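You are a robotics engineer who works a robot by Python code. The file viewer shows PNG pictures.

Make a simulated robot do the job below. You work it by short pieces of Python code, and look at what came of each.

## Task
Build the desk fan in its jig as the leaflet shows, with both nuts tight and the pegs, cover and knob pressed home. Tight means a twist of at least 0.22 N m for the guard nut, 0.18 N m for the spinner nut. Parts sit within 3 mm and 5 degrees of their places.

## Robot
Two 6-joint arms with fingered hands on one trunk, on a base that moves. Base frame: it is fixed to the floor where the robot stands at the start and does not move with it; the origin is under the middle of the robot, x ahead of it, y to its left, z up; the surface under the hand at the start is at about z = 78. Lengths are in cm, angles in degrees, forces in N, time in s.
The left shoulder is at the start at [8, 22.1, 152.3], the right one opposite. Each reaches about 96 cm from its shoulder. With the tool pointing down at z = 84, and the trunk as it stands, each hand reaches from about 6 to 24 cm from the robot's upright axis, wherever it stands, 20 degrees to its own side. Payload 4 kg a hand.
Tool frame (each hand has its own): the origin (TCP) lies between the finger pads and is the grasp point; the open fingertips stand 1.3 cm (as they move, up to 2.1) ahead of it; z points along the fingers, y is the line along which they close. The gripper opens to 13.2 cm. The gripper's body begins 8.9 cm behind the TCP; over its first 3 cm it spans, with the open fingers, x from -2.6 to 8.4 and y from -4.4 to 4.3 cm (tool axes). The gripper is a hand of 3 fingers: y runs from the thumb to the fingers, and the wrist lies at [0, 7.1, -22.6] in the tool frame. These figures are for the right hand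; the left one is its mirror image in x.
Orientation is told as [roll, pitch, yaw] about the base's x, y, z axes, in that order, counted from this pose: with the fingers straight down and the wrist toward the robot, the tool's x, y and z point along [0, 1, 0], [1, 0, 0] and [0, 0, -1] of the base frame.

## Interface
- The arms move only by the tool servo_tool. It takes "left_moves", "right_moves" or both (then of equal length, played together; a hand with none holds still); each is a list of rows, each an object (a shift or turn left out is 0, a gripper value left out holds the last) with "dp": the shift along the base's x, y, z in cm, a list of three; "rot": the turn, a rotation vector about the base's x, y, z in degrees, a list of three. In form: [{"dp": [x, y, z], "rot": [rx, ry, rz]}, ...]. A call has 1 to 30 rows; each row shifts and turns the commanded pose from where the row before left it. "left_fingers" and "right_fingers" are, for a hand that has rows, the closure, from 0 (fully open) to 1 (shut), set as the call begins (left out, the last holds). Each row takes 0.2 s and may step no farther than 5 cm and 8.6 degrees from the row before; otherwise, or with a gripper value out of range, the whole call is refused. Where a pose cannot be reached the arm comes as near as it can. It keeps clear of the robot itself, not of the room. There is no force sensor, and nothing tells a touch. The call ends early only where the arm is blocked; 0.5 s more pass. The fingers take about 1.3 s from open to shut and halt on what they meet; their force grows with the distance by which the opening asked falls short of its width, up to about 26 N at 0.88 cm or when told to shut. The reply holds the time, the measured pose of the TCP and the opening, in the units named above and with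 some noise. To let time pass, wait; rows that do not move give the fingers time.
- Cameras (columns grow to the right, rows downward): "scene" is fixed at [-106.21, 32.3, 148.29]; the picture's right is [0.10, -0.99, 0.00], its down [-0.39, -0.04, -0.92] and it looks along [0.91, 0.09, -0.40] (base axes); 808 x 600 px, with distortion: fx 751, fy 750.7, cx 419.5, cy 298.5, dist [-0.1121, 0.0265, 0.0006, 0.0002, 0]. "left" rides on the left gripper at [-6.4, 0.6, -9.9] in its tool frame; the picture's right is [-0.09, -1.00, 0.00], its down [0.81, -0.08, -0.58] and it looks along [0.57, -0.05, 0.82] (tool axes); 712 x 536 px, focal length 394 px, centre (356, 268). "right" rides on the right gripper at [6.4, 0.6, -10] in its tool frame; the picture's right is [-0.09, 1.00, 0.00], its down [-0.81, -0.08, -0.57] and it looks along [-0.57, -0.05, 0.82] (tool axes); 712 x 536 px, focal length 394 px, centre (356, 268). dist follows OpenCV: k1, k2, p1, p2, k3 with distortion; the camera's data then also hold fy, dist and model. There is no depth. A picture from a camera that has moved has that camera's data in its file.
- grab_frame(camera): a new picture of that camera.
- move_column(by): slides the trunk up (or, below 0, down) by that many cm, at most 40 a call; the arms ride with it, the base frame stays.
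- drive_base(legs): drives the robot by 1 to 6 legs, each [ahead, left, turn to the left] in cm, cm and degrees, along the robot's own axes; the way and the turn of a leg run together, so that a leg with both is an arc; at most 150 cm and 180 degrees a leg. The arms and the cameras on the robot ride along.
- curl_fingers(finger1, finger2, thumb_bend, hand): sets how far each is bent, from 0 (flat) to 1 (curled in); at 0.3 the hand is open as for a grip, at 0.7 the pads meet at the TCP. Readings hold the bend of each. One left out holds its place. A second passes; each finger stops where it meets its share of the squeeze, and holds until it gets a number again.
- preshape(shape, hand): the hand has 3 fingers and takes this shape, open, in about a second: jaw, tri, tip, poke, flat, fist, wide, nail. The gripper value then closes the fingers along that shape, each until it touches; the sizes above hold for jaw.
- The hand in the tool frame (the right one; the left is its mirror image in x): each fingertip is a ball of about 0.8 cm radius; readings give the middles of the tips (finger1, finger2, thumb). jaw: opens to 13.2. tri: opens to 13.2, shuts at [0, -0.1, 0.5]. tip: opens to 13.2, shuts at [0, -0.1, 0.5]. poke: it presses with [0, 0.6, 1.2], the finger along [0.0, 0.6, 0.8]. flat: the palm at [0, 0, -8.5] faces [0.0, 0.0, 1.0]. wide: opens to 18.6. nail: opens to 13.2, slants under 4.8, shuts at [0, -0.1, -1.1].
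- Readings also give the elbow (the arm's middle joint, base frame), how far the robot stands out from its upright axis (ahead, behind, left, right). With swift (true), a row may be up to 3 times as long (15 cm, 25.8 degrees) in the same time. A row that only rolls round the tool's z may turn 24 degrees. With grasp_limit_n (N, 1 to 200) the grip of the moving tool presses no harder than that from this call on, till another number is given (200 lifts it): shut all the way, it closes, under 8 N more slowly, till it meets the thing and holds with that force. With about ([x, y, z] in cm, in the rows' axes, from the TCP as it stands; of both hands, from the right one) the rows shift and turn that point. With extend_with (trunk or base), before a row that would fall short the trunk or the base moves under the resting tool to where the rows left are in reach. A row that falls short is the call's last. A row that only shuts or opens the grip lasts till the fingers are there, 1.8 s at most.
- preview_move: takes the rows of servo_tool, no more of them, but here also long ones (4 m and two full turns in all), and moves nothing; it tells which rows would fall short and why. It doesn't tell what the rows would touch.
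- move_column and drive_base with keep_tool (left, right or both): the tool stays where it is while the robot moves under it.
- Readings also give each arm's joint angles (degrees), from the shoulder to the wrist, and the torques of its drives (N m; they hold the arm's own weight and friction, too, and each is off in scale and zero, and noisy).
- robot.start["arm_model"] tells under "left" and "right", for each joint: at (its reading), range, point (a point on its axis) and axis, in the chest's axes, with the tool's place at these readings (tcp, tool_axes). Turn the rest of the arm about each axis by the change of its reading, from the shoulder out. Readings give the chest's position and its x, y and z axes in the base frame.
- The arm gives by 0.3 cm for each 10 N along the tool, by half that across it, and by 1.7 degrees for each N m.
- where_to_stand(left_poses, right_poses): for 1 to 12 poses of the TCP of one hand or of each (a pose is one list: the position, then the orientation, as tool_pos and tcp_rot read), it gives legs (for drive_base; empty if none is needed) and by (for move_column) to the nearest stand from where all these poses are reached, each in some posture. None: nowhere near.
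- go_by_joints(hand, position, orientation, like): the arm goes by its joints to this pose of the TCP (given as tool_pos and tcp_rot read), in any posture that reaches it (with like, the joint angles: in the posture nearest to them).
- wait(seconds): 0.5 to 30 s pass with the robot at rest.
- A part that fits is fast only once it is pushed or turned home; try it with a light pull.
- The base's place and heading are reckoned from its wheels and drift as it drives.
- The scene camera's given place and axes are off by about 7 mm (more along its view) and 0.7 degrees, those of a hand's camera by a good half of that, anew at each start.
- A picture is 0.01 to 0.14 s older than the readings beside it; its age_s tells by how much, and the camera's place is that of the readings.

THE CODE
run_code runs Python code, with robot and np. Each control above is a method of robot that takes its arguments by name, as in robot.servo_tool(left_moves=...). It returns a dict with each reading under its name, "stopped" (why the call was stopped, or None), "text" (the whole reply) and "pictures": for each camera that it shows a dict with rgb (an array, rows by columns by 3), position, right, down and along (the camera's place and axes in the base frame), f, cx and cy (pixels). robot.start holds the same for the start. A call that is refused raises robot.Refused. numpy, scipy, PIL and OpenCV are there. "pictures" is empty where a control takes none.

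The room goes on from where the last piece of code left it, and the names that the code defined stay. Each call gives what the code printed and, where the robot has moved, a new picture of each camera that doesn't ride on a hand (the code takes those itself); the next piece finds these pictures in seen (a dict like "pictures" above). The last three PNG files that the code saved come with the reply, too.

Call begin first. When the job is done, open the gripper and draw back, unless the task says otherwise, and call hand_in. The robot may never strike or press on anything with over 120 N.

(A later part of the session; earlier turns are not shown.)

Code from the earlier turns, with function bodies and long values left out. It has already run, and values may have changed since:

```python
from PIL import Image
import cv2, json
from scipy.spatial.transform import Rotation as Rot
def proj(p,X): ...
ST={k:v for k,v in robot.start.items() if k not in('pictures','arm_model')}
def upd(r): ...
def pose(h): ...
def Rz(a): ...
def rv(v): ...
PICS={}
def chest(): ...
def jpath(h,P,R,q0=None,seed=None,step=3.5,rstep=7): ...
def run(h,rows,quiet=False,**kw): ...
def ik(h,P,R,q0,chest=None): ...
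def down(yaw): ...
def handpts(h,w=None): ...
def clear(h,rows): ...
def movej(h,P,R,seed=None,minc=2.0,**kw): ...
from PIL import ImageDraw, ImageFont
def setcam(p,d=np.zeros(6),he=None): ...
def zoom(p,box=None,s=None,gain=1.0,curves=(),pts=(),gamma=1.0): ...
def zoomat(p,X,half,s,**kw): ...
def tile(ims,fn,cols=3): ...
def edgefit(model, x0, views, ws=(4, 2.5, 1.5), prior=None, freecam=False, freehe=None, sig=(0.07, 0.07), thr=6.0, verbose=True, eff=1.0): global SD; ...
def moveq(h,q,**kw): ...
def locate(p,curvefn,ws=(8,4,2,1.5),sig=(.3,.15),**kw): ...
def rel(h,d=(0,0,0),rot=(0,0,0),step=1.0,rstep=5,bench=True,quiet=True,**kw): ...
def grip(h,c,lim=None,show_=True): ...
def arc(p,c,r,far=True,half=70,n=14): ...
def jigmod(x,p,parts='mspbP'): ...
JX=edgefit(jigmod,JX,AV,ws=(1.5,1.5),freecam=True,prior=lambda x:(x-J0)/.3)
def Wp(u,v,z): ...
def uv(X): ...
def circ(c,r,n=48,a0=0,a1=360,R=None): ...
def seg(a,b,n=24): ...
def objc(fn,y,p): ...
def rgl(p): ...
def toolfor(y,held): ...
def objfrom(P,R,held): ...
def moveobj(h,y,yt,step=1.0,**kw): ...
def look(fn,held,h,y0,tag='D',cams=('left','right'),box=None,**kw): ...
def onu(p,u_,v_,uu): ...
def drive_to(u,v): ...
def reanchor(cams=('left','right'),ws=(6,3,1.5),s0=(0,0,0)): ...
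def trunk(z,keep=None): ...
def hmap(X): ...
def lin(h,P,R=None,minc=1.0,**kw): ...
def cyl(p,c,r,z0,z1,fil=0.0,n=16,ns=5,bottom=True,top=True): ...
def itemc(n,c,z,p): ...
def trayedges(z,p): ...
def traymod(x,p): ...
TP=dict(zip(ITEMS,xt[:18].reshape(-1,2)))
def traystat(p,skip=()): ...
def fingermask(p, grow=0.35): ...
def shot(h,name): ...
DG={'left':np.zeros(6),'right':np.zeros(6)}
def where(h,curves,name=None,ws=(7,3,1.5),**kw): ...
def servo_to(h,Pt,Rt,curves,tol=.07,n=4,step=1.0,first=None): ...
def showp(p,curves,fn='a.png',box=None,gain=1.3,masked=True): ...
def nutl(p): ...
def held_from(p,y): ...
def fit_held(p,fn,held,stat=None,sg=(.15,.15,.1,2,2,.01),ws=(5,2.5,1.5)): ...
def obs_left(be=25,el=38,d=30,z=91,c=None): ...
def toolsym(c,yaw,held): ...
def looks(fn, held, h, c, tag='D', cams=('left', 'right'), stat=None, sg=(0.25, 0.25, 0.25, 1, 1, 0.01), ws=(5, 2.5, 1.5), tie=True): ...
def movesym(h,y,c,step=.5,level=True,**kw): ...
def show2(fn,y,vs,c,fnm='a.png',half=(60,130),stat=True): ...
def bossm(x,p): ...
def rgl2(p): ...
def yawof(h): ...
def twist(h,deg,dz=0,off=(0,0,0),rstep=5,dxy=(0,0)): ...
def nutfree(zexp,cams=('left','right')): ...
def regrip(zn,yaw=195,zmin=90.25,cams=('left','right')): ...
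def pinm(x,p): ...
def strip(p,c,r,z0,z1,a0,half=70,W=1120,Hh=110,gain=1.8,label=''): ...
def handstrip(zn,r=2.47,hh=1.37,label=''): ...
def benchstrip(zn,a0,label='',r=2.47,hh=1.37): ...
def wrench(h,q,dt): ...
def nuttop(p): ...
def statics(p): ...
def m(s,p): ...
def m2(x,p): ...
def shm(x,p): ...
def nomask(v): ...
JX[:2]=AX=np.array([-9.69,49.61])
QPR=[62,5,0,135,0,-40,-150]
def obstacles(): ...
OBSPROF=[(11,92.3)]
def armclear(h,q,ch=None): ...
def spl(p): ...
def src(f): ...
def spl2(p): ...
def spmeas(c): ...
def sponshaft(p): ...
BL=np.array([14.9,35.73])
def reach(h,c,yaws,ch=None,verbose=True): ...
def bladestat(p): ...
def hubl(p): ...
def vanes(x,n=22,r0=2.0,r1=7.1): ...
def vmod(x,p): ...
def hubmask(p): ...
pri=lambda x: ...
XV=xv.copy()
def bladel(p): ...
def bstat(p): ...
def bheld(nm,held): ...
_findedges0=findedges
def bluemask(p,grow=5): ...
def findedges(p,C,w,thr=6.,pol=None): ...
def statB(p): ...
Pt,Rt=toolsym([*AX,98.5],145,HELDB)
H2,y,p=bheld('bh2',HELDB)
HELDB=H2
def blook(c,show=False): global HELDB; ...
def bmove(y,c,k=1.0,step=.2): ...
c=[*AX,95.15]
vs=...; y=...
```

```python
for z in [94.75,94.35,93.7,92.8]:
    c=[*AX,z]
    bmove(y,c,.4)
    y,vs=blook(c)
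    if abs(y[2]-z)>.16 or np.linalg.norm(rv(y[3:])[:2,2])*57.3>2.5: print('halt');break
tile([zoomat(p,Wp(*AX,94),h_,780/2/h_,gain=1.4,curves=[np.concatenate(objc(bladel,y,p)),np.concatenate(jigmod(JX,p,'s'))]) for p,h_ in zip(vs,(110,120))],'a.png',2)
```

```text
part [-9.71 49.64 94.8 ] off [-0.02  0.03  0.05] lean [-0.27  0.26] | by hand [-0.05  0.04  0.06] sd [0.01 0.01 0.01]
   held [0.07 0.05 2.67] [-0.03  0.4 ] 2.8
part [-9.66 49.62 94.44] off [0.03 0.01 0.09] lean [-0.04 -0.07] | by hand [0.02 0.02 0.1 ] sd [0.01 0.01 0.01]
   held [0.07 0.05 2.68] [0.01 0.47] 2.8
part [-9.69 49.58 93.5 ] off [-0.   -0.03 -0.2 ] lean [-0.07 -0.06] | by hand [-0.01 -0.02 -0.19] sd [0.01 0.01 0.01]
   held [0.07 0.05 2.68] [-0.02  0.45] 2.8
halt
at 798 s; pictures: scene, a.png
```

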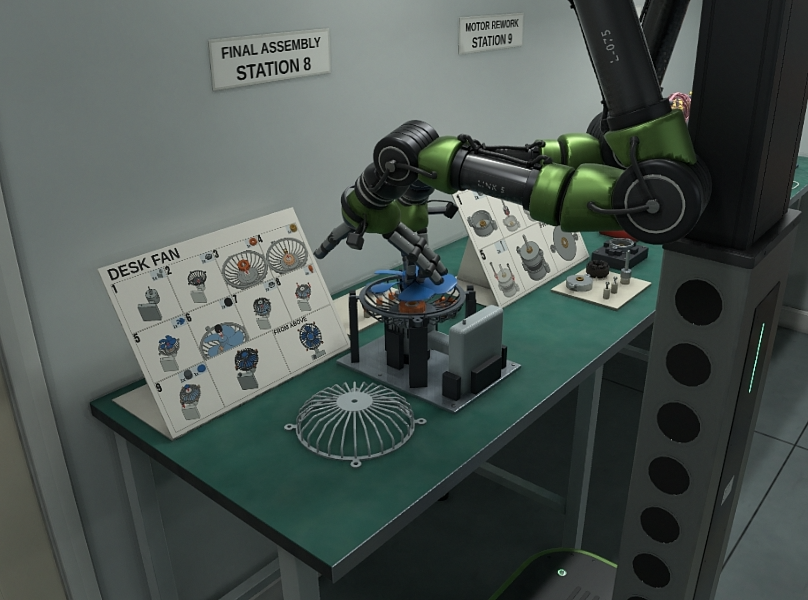

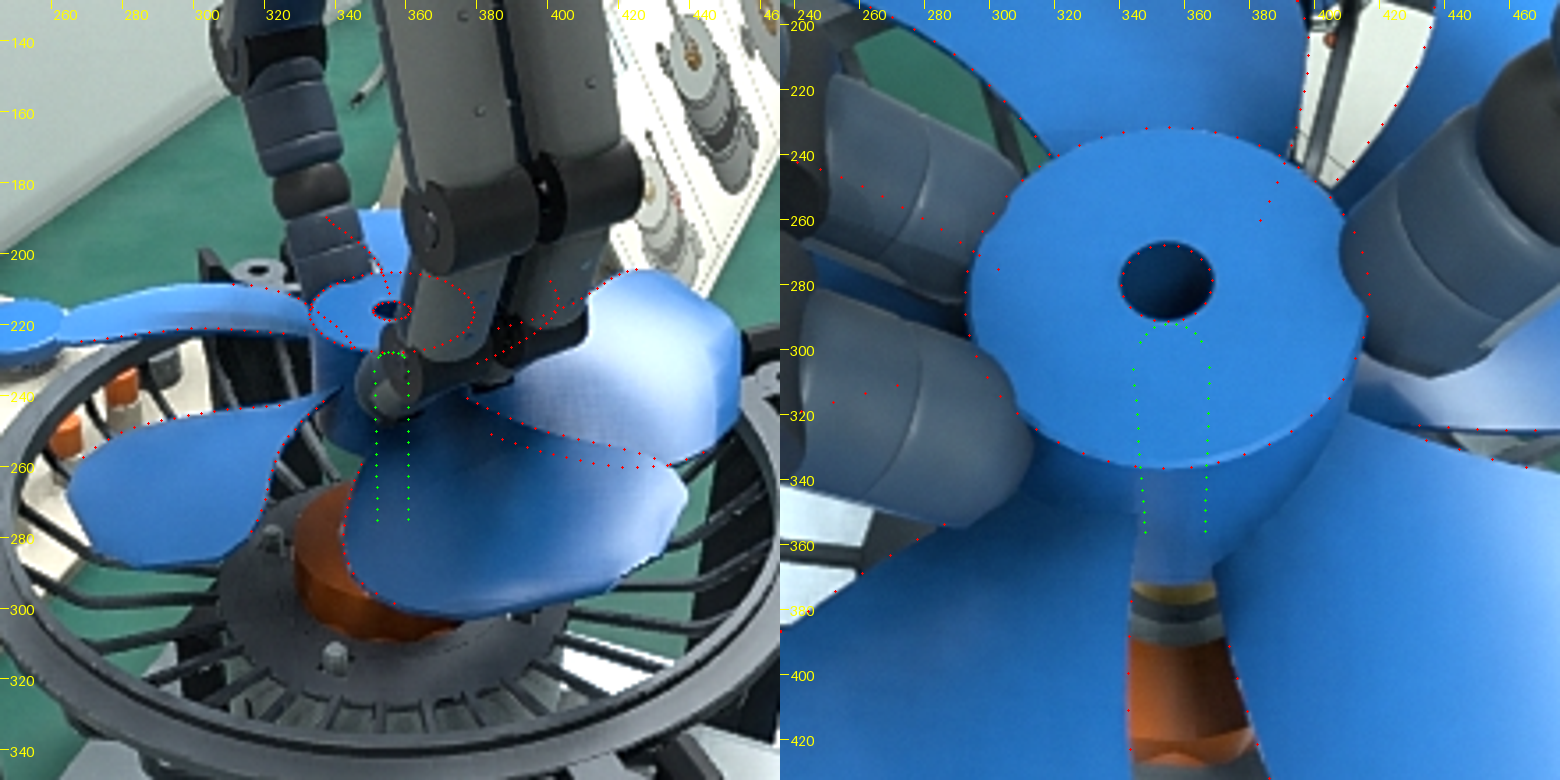

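```python
for z in [92.4,91.5,91.08]:
    c=[*AX,z]
    bmove(y,c,.4,.25)
    y,vs=blook(c)
    if y[2]-z>.2 or np.linalg.norm(rv(y[3:])[:2,2])*57.3>2.5: print('halt');break
tile([zoomat(p,Wp(*AX,93),h_,780/2/h_,gain=1.4,curves=[np.concatenate(objc(bladel,y,p)),np.concatenate(jigmod(JX,p,'s'))]) for p,h_ in zip(vs,(130,120))],'a.png',2)
```

```text
part [-9.7  49.58 92.47] off [-0.01 -0.03  0.07] lean [ 0.22 -0.32] | by hand [-0.   -0.05  0.08] sd [0.01 0.01 0.01]
   held [0.04 0.04 2.68] [0.41 0.49] 2.79
part [-9.71 49.58 91.52] off [-0.02 -0.03  0.02] lean [-0.28 -0.02] | by hand [-0.07 -0.03  0.01] sd [0.   0.   0.01]
   held [0.08 0.01 2.67] [-0.21  0.52] 2.77
part [-9.68 49.58 91.16] off [ 0.01 -0.03  0.08] lean [0.2  0.02] | by hand [ 0.03 -0.04  0.07] sd [0.   0.   0.01]
   held [0.06 0.02 2.66] [0.09 0.63] 2.77
at 804 s; pictures: scene, a.png
```

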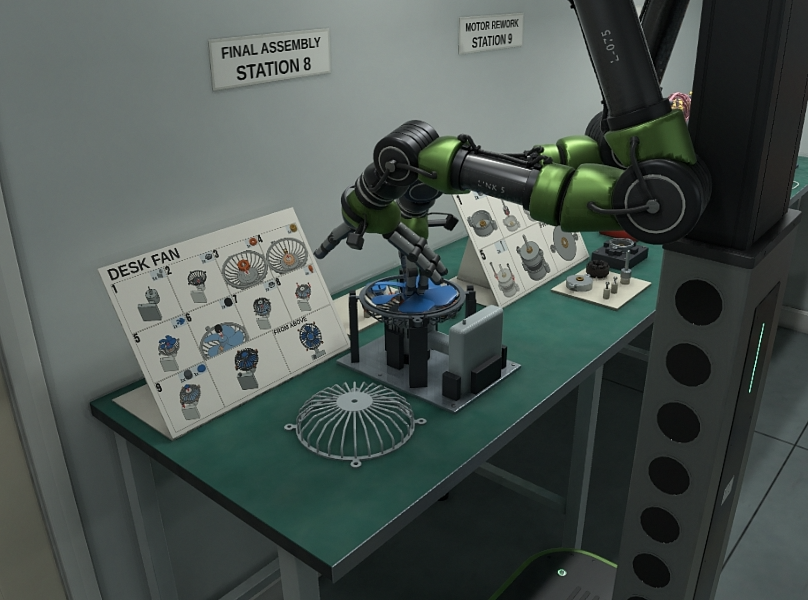

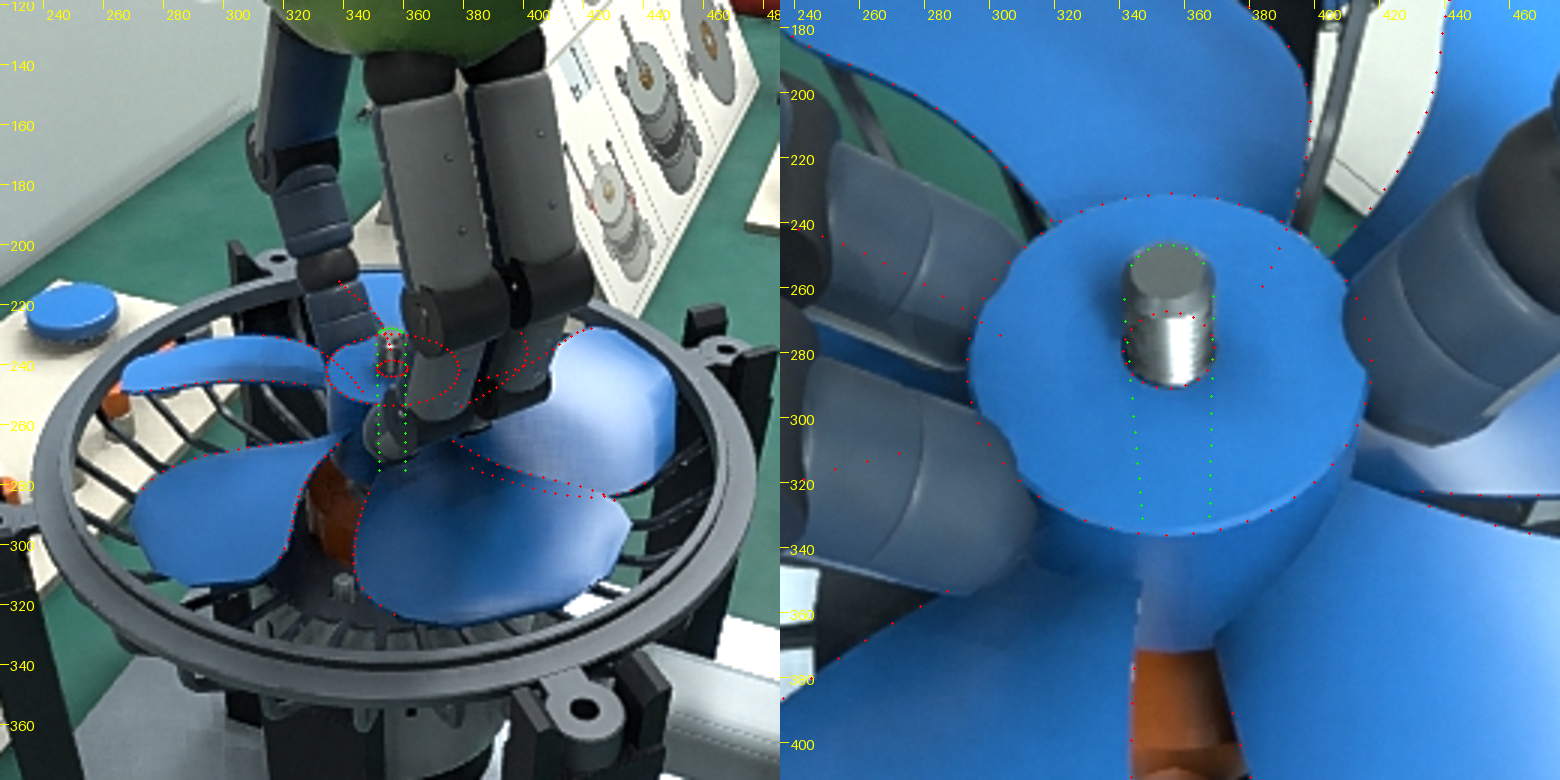

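```python
rel('right',(0,0,-.25),step=.1)
y,vs=blook([*AX,91.0]);print(y)
print(list(PICS.keys()))
```

```text
part [-9.69 49.58 91.17] off [ 0.   -0.03  0.17] lean [ 0.02 -0.04] | by hand [-0.01 -0.02  0.11] sd [0.   0.   0.01]
   held [0.07 0.02 2.6 ] [-0.06  0.76] 2.78
[-9.69 49.58 91.17  0.04  0.01 17.  ]
['leaf1', 'leaf2', 'ov1', 'ov2', 'sh_tri', 'sh_tip', 'sh_nail', 'j1', 'A0', 'A1', 'A2', 'A3', 'A4', 'A5', 'A6', 'A7', 'A8', 'A9', 'A10', 'B0', 'B1', 'B2', 'B3', 'B4', 'B5', 'B6', 'B7', 'B8', 'B9', 'B10', 'B11', 'B12', 'B13', 'B14', 'B15', 'B16', 'B17', 'B18', 'B19', 'B20', 'B21', 'B22', 'B23', 'B24', 'B25', 'B26', 'B27', 'B28', 'B29', 'C0', 'C1', 'C2', 'D0', 'D1', 'Dleft', 'Dright', 'Zleft', 'Zright', 'T0', 'T1', 'T2', 'T3', 'Wright', 'N0', 'E0', 'L0', 'LR0', 'L1', 'LR1', 'L2', 'LR2', 'L3', 'LR3', 'L4', 'LR4', 'L5', 'LR5', 'L6', 'LR6', 'Wleft', 'sp1', 'sp2', 'sp3', 'sp3r', 'bl1', 'bl2', 'bh0', 'bh1', 'bh2']
at 806 s; pictures: scene
```

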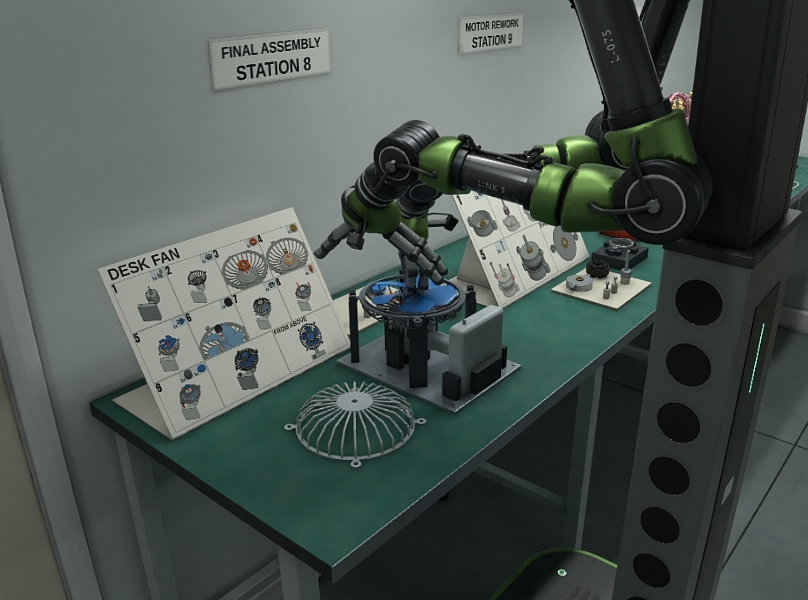

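```python
ims=[]
for nm in ['bh0','bh1','bh2']:
    p=PICS[nm];hd,y_=fit_held(p,bladel,(np.array([.05,.09,2.69]),HELDB[1]),sg=(.3,.3,.3,4,4,4),ws=(4,2,1.5))
    fn=lambda x,p:objc(lambda p_:[arc(p_,[0,0,x[0]],1.81,False,8,8)],y_,p)
    x=edgefit(fn,[0.],[p],ws=(4,2,1.5));print(nm,x)
    ims.append(zoom(p,(320,325,390,395),7,gain=1.8,curves=[np.concatenate(fn(x,p)),np.concatenate(fn([0],p))]))
tile(ims,'a.png',3)
zoom(PICS['leaf1'],None,2,gain=1.1).save('b.png');zoom(PICS['leaf2'],None,2,gain=1.1).save('c.png')
```

```text
n [174] med [0.18]
held [0.05 0.09 2.69] axis [  0.13   0.92 -57.29] pose [14.4  35.82 78.12  0.62 -0.7   1.93]
n [8] med [0.01]
bh0 [-0.13]
n [174] med [0.19]
held [0.05 0.09 2.69] axis [  0.17   0.92 -57.29] pose [14.47 35.85 79.67  0.63 -0.66  1.89]
n [8] med [0.02]
bh1 [-0.15]
n [175] med [0.27]
held [-0.    0.04  2.68] axis [  1.43   0.1  -57.28] pose [-9.61 49.55 98.55  0.44  1.23 16.71]
n [8] med [0.11]
bh2 [-0.14]
at 806 s; pictures: a.png, b.png, c.png
```

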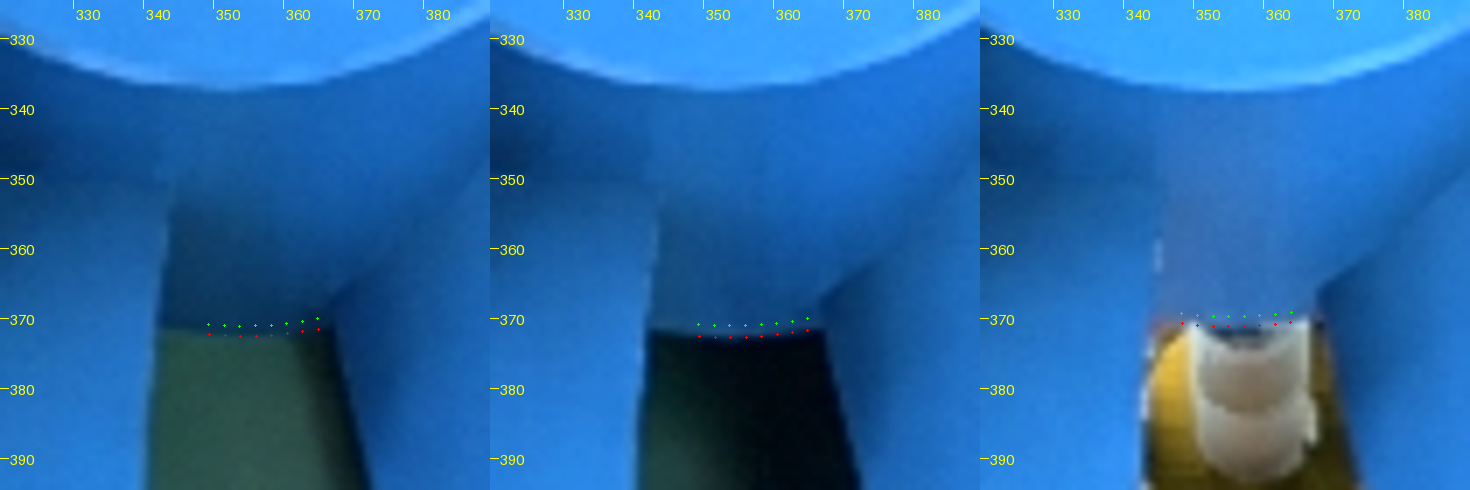

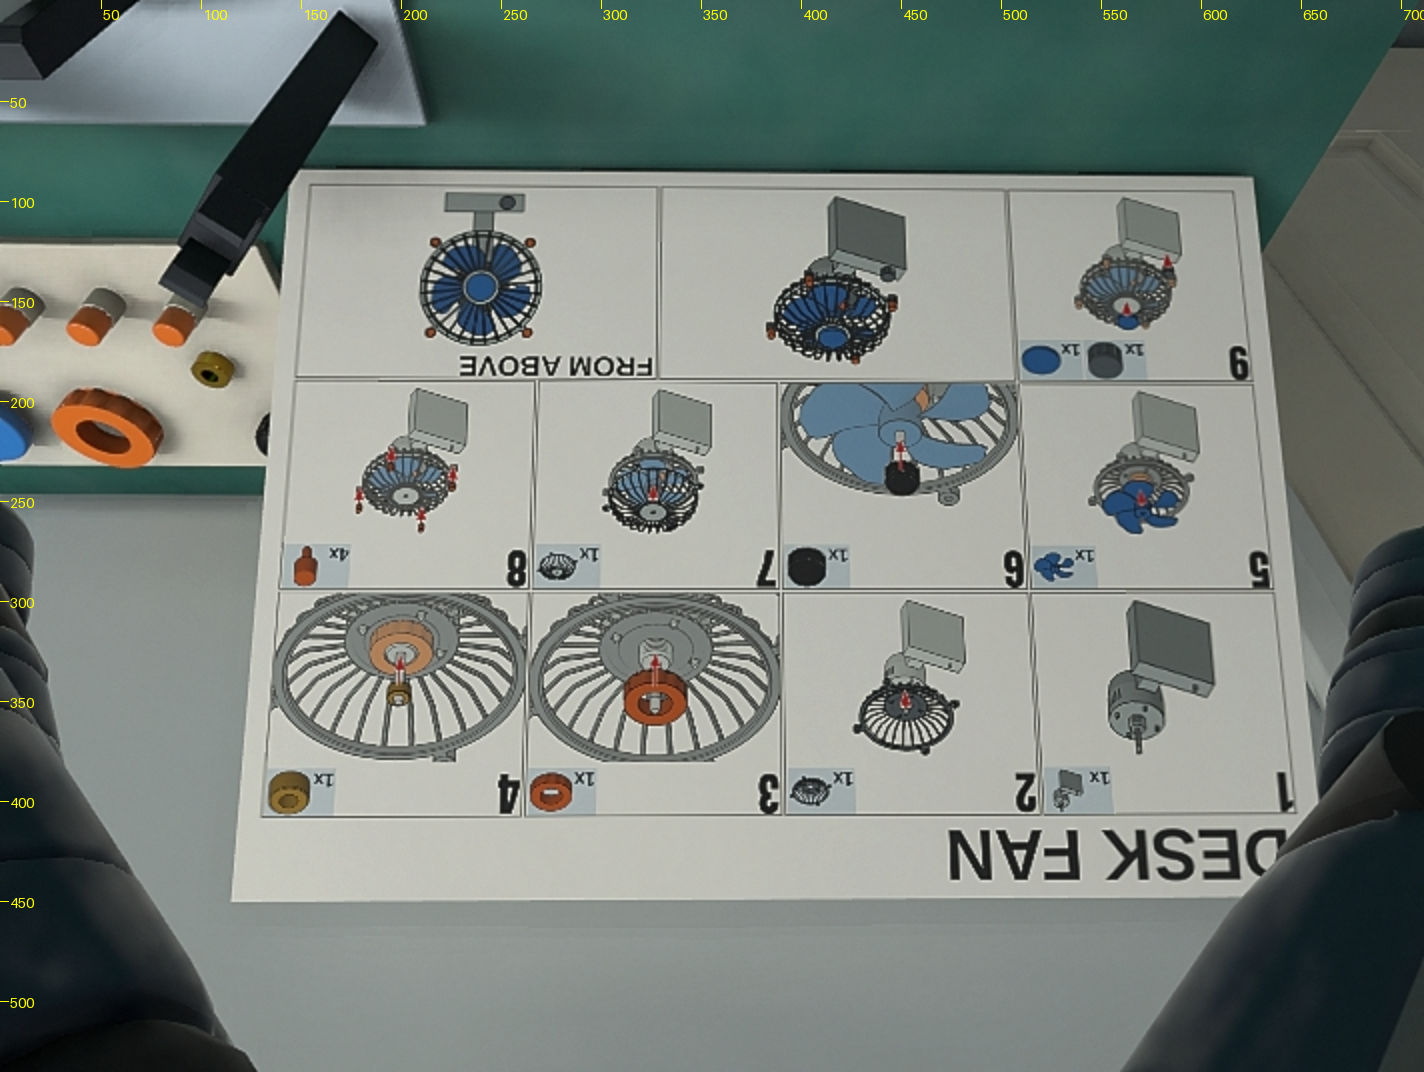

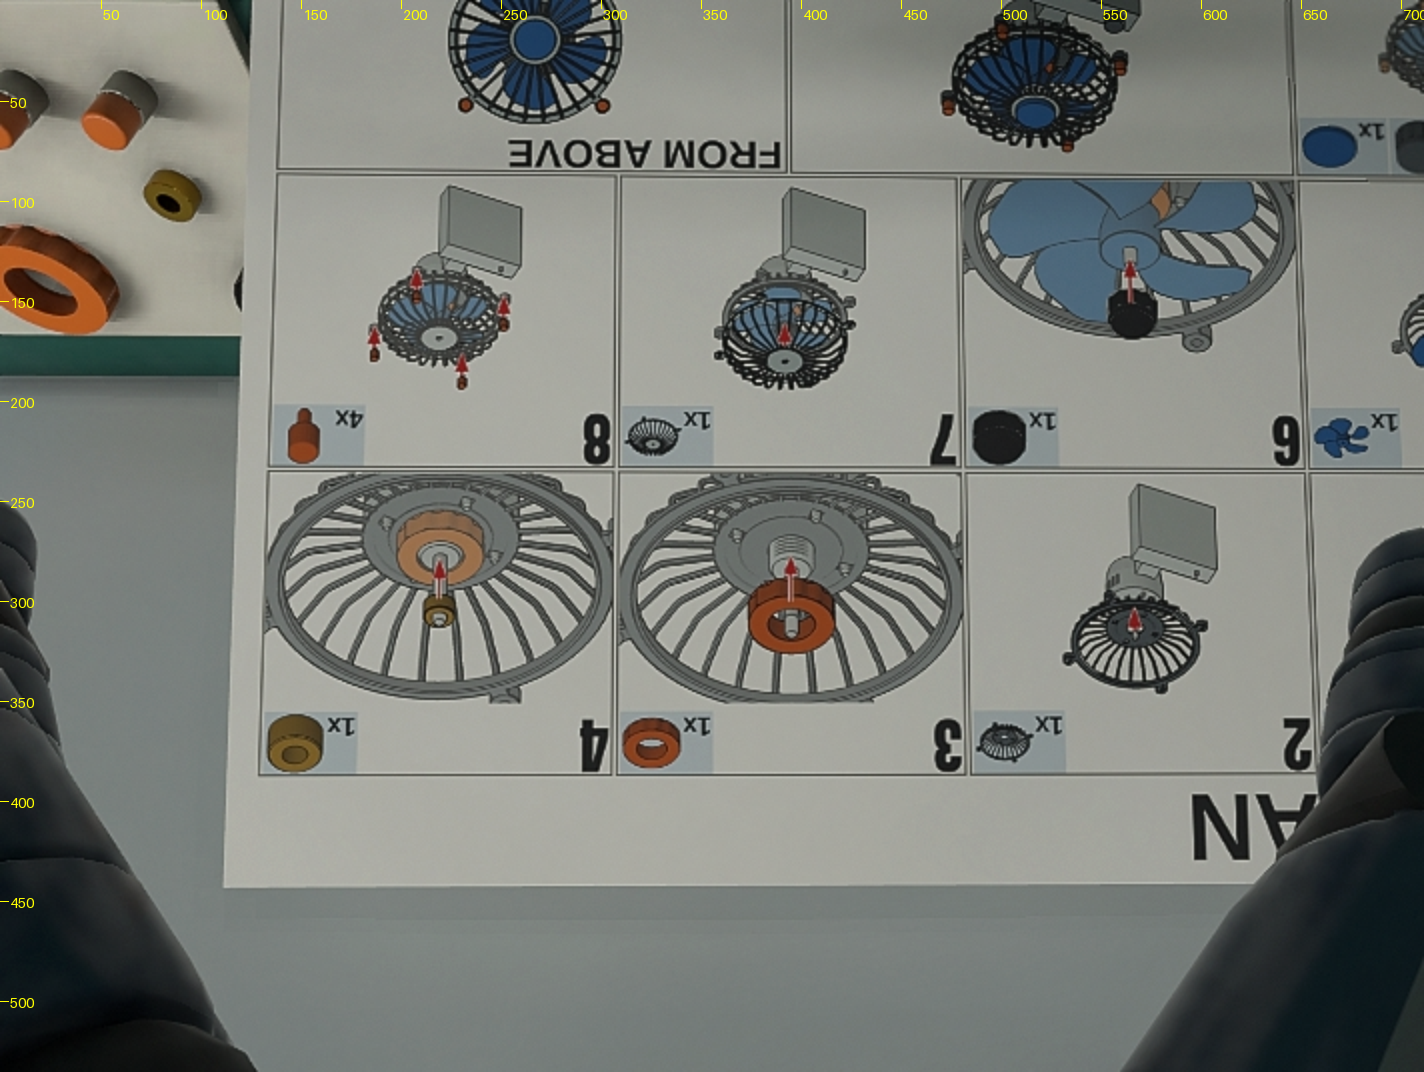

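```python
p=PICS['leaf1']
src_=np.float32([[265,121.3],[217.5,121.3],[215,166.3],[264.8,166.3]])  # pegs: near-left, near-right, far-right, far-left
L_=11.08/np.sqrt(2);S_=28
dst=np.float32([[-L_,-L_],[L_,-L_],[L_,L_],[-L_,L_]])*[S_,-S_]+390
M=cv2.getPerspectiveTransform(src_,dst.astype(np.float32))
im=Image.fromarray(cv2.warpPerspective(np.clip(p['rgb']*1.4,0,255).astype(np.uint8),M,(780,780),flags=cv2.INTER_CUBIC))
ims=[]
for ph in(17,30):
    i2=im.copy();d=ImageDraw.Draw(i2)
    for V_ in vanes(XV):
        for q in (V_@rv([0,0,ph]).T)[:,:2]*[S_,-S_]+390: d.ellipse([q[0]-1.5,q[1]-1.5,q[0]+1.5,q[1]+1.5],fill='red')
    ims.append(i2)
tile(ims,'a.png',2)
```

```text
at 806 s; pictures: a.png
```

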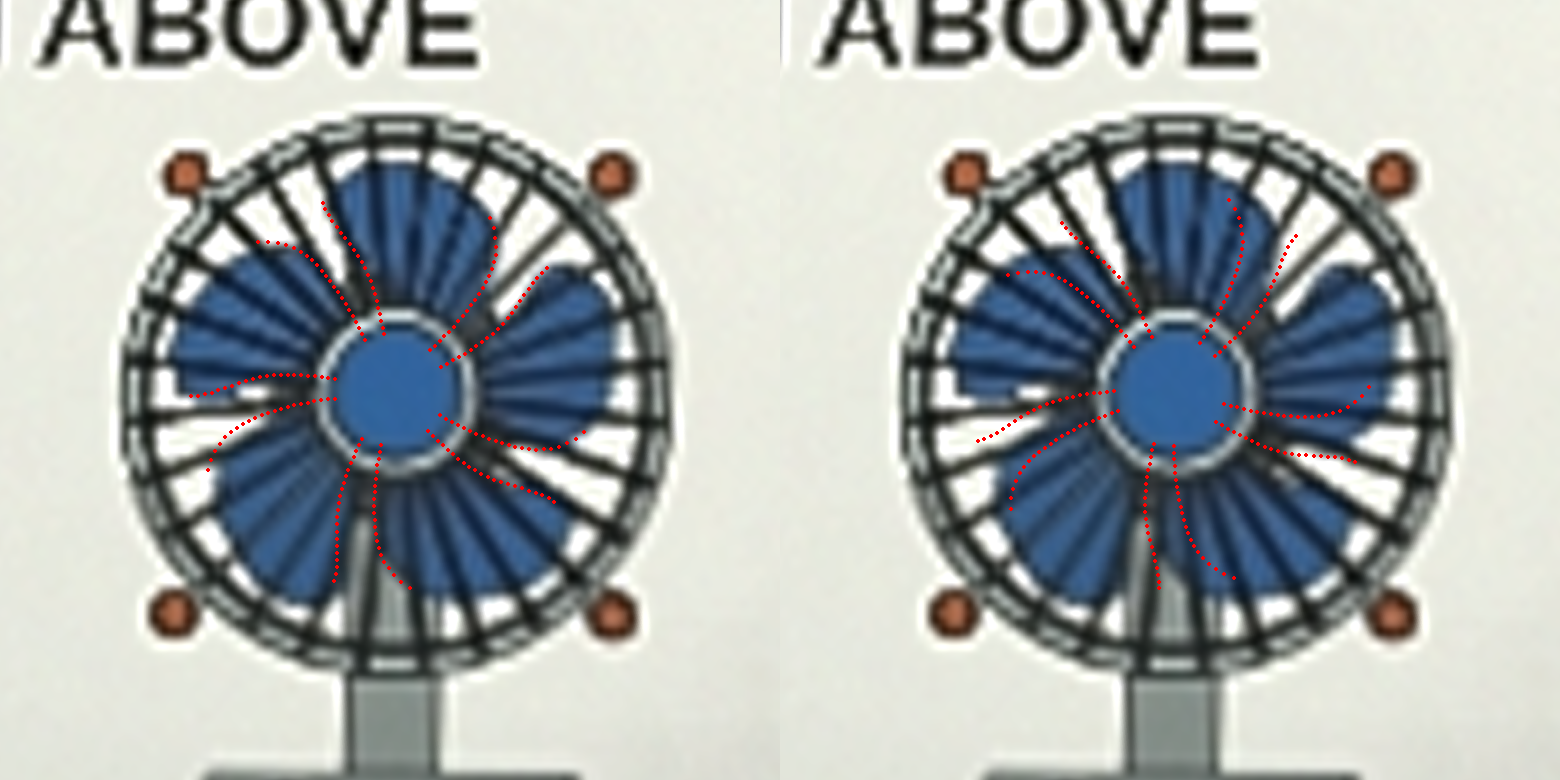

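```python
rel('right',(0,0,.1),step=.1)
grip('right',1-4.4/13.2,8)
rel('right',(0,0,6),step=1.0)
vs=[]
for cam in('left','right'):
    P,R,p=where(cam,statB);vs.append(p)
y0=np.r_[AX,91.17,0,0,17]
YBL=edgefit(lambda y,p:objc(bladel,y,p)+statB(p),y0,vs,ws=(5,2,1.5),freecam=True,prior=lambda y:(y-y0)/(.2,.2,.3,2,2,5));print(YBL)
tile([showp(p,objc(bladel,YBL,p),None,box=(156,130,556,470)).resize((780,663)) for p in vs],'a.png',2)
```

```text
grip 0.6666666666666666 open 4.54 [0.57, 0.56, 0.57] [[1.19, 2.97, 0.51], [-1.2, 3.22, 0.46], [0.03, -3.1, 0.34]]
n [643, 463] med [0.16 0.19]
[-9.65 49.63 91.16  0.16 -0.04 19.83]
at 811 s; pictures: scene, a.png
```

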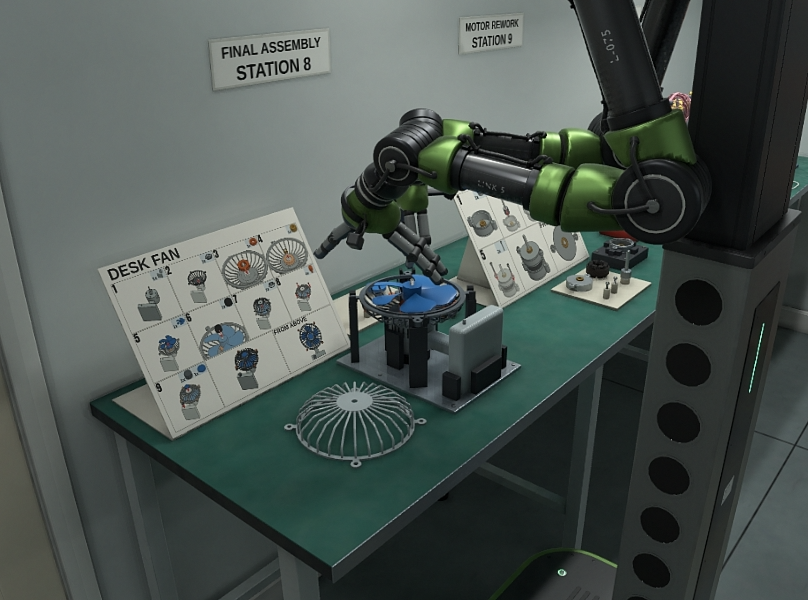

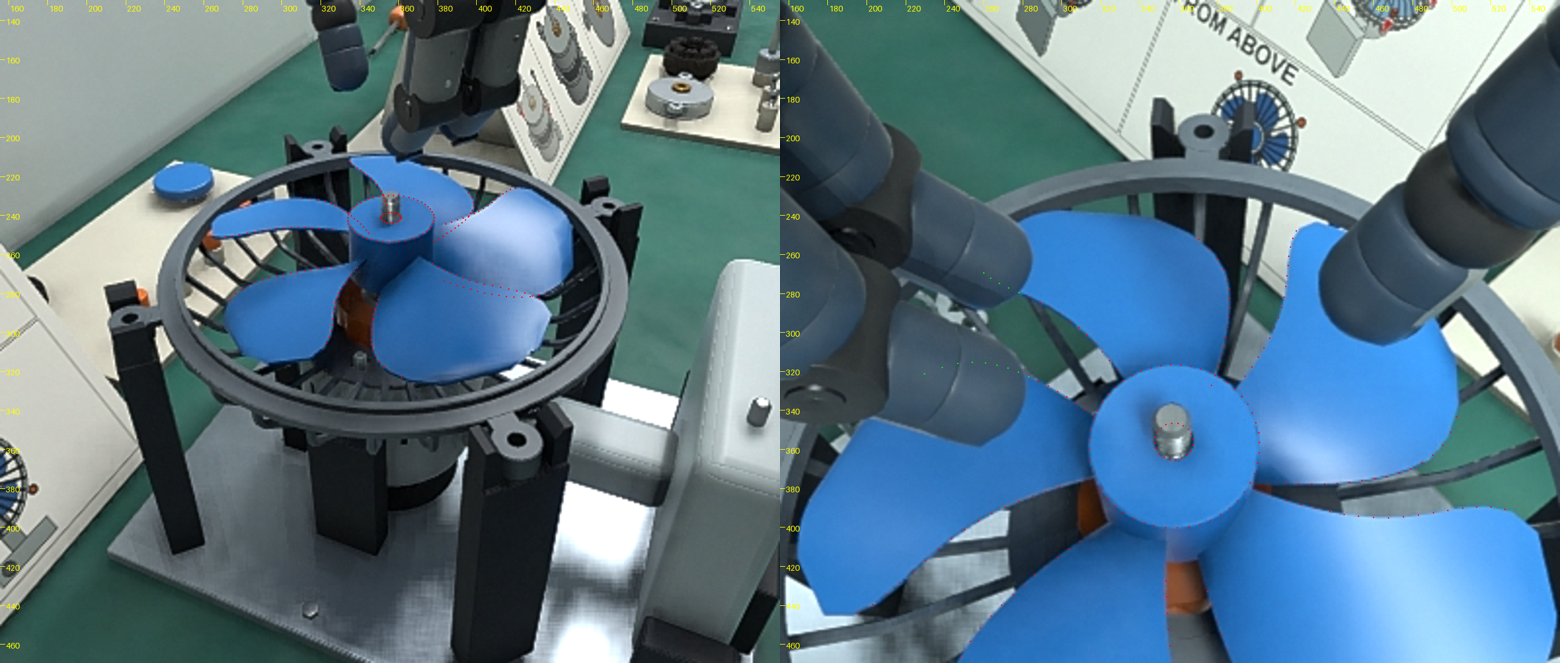

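```python
print(OBSPROF)
OBSPROF=list(OBSPROF)+[(1.8,93.8),(4,92.85),(6,92.85),(8.2,92.85)]
_hmap0=hmap
def hmap(X):
    u,v,z=uv(X);r=np.hypot(u-JX[0],v-JX[1]);h=_hmap0(X)
    if r<8.5: h=min(h,z-92.9)
    return h
SP=TP['spin']
for ch in(122,125,128,131,134):
    print(ch);reach('left',[*SP,80.3],[240,248,255,262,270,280],ch)
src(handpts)
```

```text
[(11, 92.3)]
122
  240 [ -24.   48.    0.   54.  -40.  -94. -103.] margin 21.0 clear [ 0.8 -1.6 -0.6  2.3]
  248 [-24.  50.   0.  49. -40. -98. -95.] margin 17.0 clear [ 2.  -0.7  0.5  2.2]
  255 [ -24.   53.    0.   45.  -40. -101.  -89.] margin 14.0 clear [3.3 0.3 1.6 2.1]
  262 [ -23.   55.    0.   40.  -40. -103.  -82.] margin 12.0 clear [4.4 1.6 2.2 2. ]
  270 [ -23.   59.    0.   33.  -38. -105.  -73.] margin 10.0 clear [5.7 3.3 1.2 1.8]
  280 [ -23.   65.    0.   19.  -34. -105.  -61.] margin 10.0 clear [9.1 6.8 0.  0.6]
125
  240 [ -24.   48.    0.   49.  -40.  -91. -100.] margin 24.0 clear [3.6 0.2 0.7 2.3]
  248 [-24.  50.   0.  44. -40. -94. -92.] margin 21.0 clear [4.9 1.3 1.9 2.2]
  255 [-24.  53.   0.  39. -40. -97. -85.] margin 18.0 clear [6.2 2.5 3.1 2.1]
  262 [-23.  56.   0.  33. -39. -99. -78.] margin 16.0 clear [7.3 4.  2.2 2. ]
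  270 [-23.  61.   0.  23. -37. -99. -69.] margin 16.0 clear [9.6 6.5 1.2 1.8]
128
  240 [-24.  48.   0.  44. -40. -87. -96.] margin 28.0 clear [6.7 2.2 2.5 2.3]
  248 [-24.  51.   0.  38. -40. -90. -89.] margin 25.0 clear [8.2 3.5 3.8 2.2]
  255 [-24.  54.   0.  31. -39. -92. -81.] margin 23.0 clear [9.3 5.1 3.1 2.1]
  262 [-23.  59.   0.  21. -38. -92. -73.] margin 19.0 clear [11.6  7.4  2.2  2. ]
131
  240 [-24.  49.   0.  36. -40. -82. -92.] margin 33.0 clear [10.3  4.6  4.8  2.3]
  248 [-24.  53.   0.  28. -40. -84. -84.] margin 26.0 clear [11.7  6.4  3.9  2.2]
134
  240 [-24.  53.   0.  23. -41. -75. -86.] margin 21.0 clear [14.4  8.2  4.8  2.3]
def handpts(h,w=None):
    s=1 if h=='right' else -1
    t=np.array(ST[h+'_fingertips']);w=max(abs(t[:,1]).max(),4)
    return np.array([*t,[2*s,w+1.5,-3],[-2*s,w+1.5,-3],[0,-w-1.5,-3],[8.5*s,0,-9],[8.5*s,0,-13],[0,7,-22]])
at 811 s; pictures: none, as the robot has not moved
```

```python
p=PICS['sp3r'];p['d']=DG['right'].copy();setcam(p,p['d']);locate(p,statics,verbose=False)
cur=[seg([-13.5,62,78],[-13.5,84,78],23),seg([-13.5,62,79],[-13.5,76.3,104.7],20),circ([*SP,78.7],1.45,20)]
ims=[zoom(p,(440,40,680,340),2.6,gain=1.5,curves=cur)]
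for nm in ['T0','T1','T2','T3']:
    ims.append(zoom(PICS[nm],None,.87,gain=1.3,curves=cur))
ims[0].save('a.png');tile(ims[1:],'b.png',2)
```

```text
at 811 s; pictures: a.png, b.png
```

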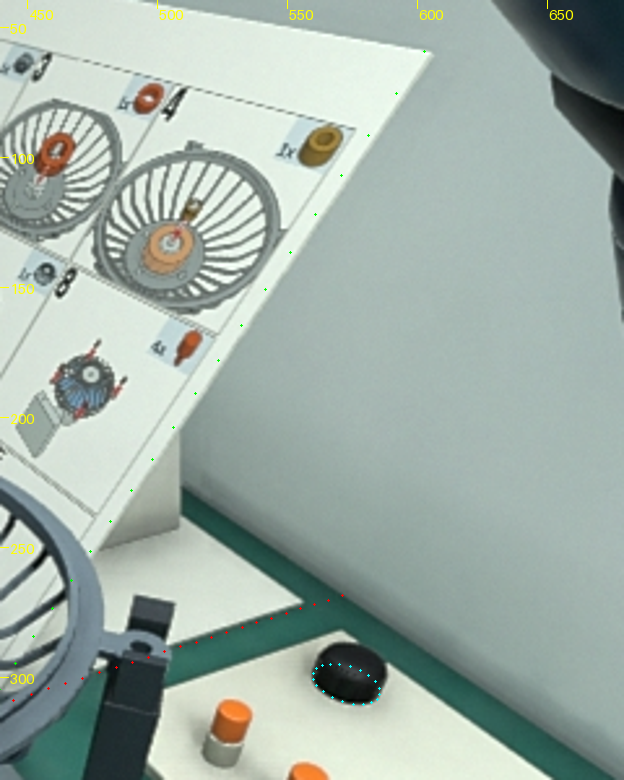

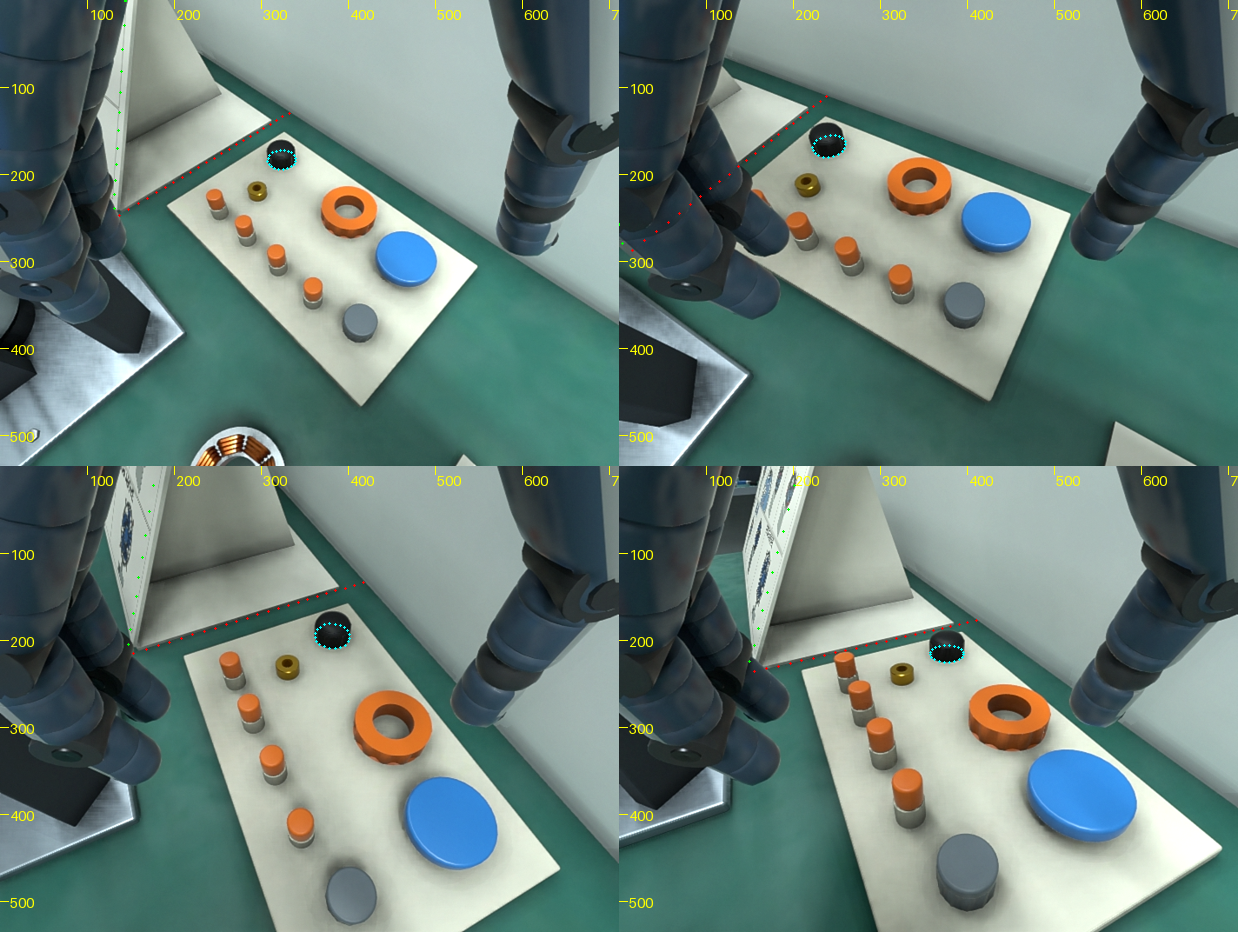

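```python
rel('right',(3,-1,5),step=2.5)
upd(robot.preshape(shape='wide',hand='right'))
moveq('right',QPR,quiet=True);print(uv(pose('right')[0]))
upd(robot.preshape(shape='jaw',hand='left'))
grip('left',1-4.0/13.2,8)
movej('left',Wp(*AX,106),down(235),quiet=True);print(uv(pose('left')[0]),ST['left_joint angles'])
rows,L,q1=jpath('left',Wp(-4,74,116),down(258));print(q1,clear('left',rows),armclear('left',q1))
cc,A=chest()
for ch in(150,140,132,127.5):
    print(ch,armclear('left',q1,(np.r_[cc[:2],ch],A)))
```

```text
[ 63.57  45.37 140.68]
grip 0.696969696969697 open 4.01 [0.58, 0.58, 0.58] [[-1.2, 2.78, 0.53], [1.17, 2.79, 0.52], [0.04, -2.83, 0.45]]
[ -9.64  49.75 105.99] [-37.0, 1.8, 0.0, 108.1, -42.1, -105.8, -102.0]
[ -27.52   48.75    0.     51.63  -40.46 -107.47  -85.28] (np.float64(11.7), array([ -6.59,  50.22, 105.44])) [35.57 26.38  6.29  5.61]
150 [27.81 25.91  6.29  5.61]
140 [18.22 15.99  6.29  5.61]
132 [10.91  8.1   6.29  5.61]
127.5 [6.67 3.67 4.16 5.61]
at 828 s; pictures: scene
```

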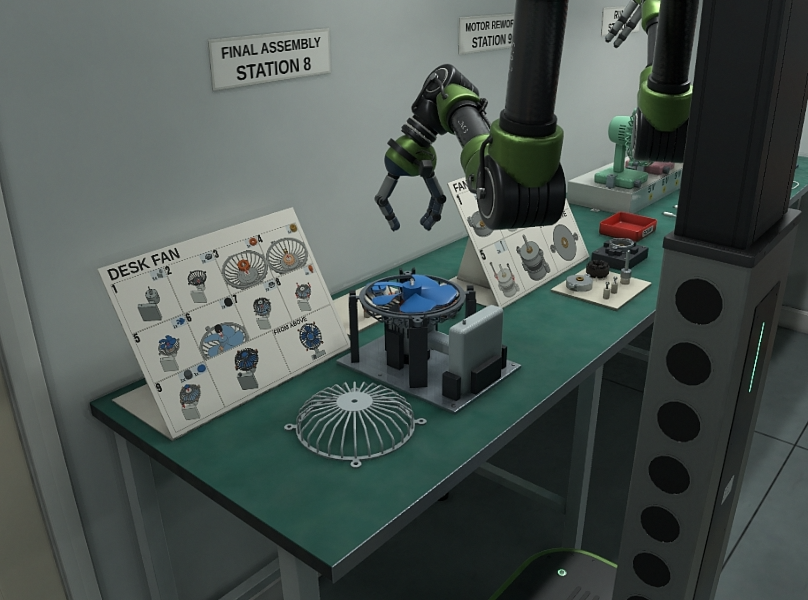

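```python
run('left',rows,True)
print(uv(np.array(ST['right_elbow'])),armclear('right',ST['right_joint angles'],(np.r_[cc[:2],127.5],A)))
trunk(136)
P,R,p=where('left',traystat);print(uv(P),uv(pose('left')[0]))
showp(p,traystat(p));
```

```text
[ 23.33  18.45 121.07] [24.77 24.72 25.02 22.83]
chest [0.74, 8.18, 136.38] L [-4.31 73.95 93.9 ] R [ 63.83  45.27 118.85] []
[-4.25 74.31 93.89] [-4.18 73.94 93.94]
at 834 s; pictures: scene, a.png
```

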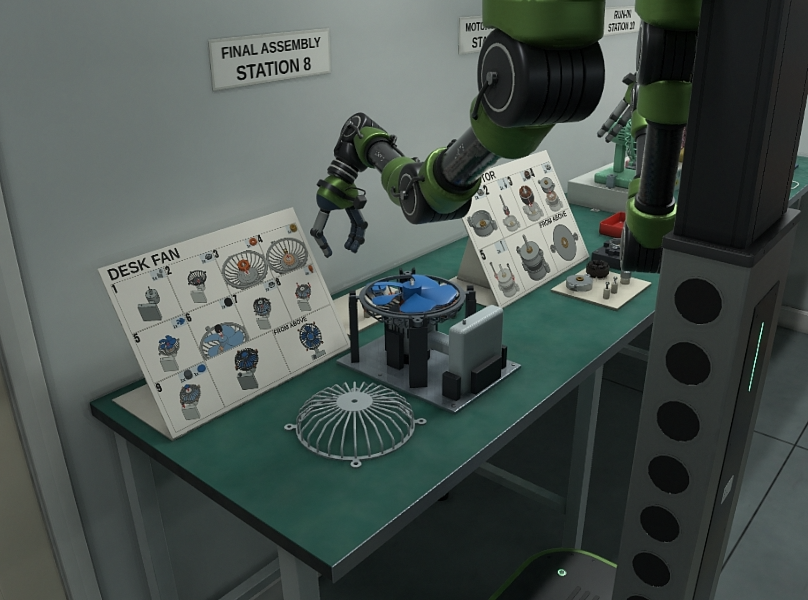

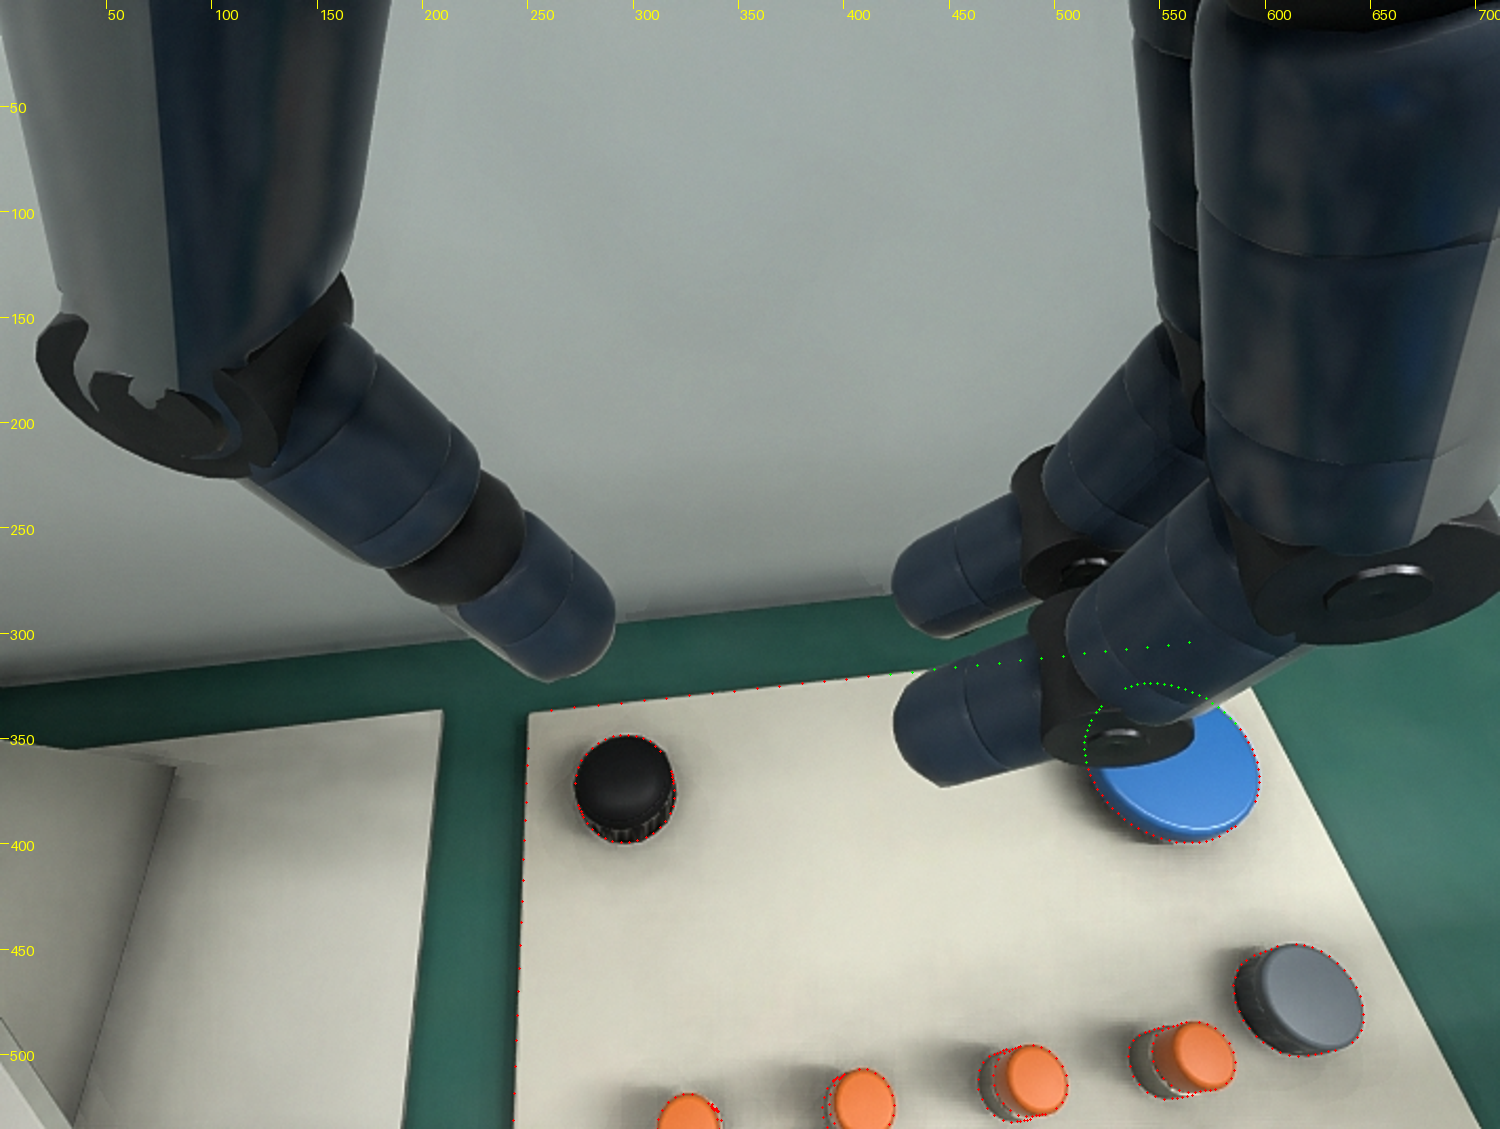

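```python
trunk(127.5)
P,R,p=where('left',traystat);print(uv(P),uv(pose('left')[0]))
R_=down(258);Pt=Wp(*SP,80.25)-R_@np.array([0,.2,0])
q,e=ik('left',Pt+[0,0,3],R_,ST['left_joint angles']);print(q,e,armclear('left',q))
q,e=ik('left',Pt,R_,ST['left_joint angles']);print(q,e,armclear('left',q))
P,R,p=servo_to('left',Pt+[0,0,2.8],R_,traystat,first=(P,R,p),n=3)
showp(p,traystat(p));print(ST['left_joint angles'],ST['chest position'])
```

```text
chest [0.84, 8.19, 127.4] L [-4.14 74.03 85.16] R [ 63.7   45.35 109.95] []
[-4.23 74.39 84.96] [-4.3  74.03 84.95]
[-23.11  53.     0.    39.96 -39.62 -98.92 -83.78] 5.8917036815069716e-12 [8.18 5.06 2.67 2.  ]
[-23.12  54.28   0.    32.43 -39.16 -94.1  -79.79] 1.7645084370128767e-12 [8.64 4.78 2.67 2.  ]
 err [ 3.57 -3.22  1.91] [ 0.24 -0.27  0.02]
 err [-0.13  0.04 -0.15] [ 0.11 -0.19  0.19]
 err [0.08 0.05 0.04] [-0.26  0.32  0.12]
[-23.7, 52.2, 0.0, 41.8, -40.0, -100.4, -84.2] [0.8, 8.2, 127.39]
at 840 s; pictures: scene, a.png
```

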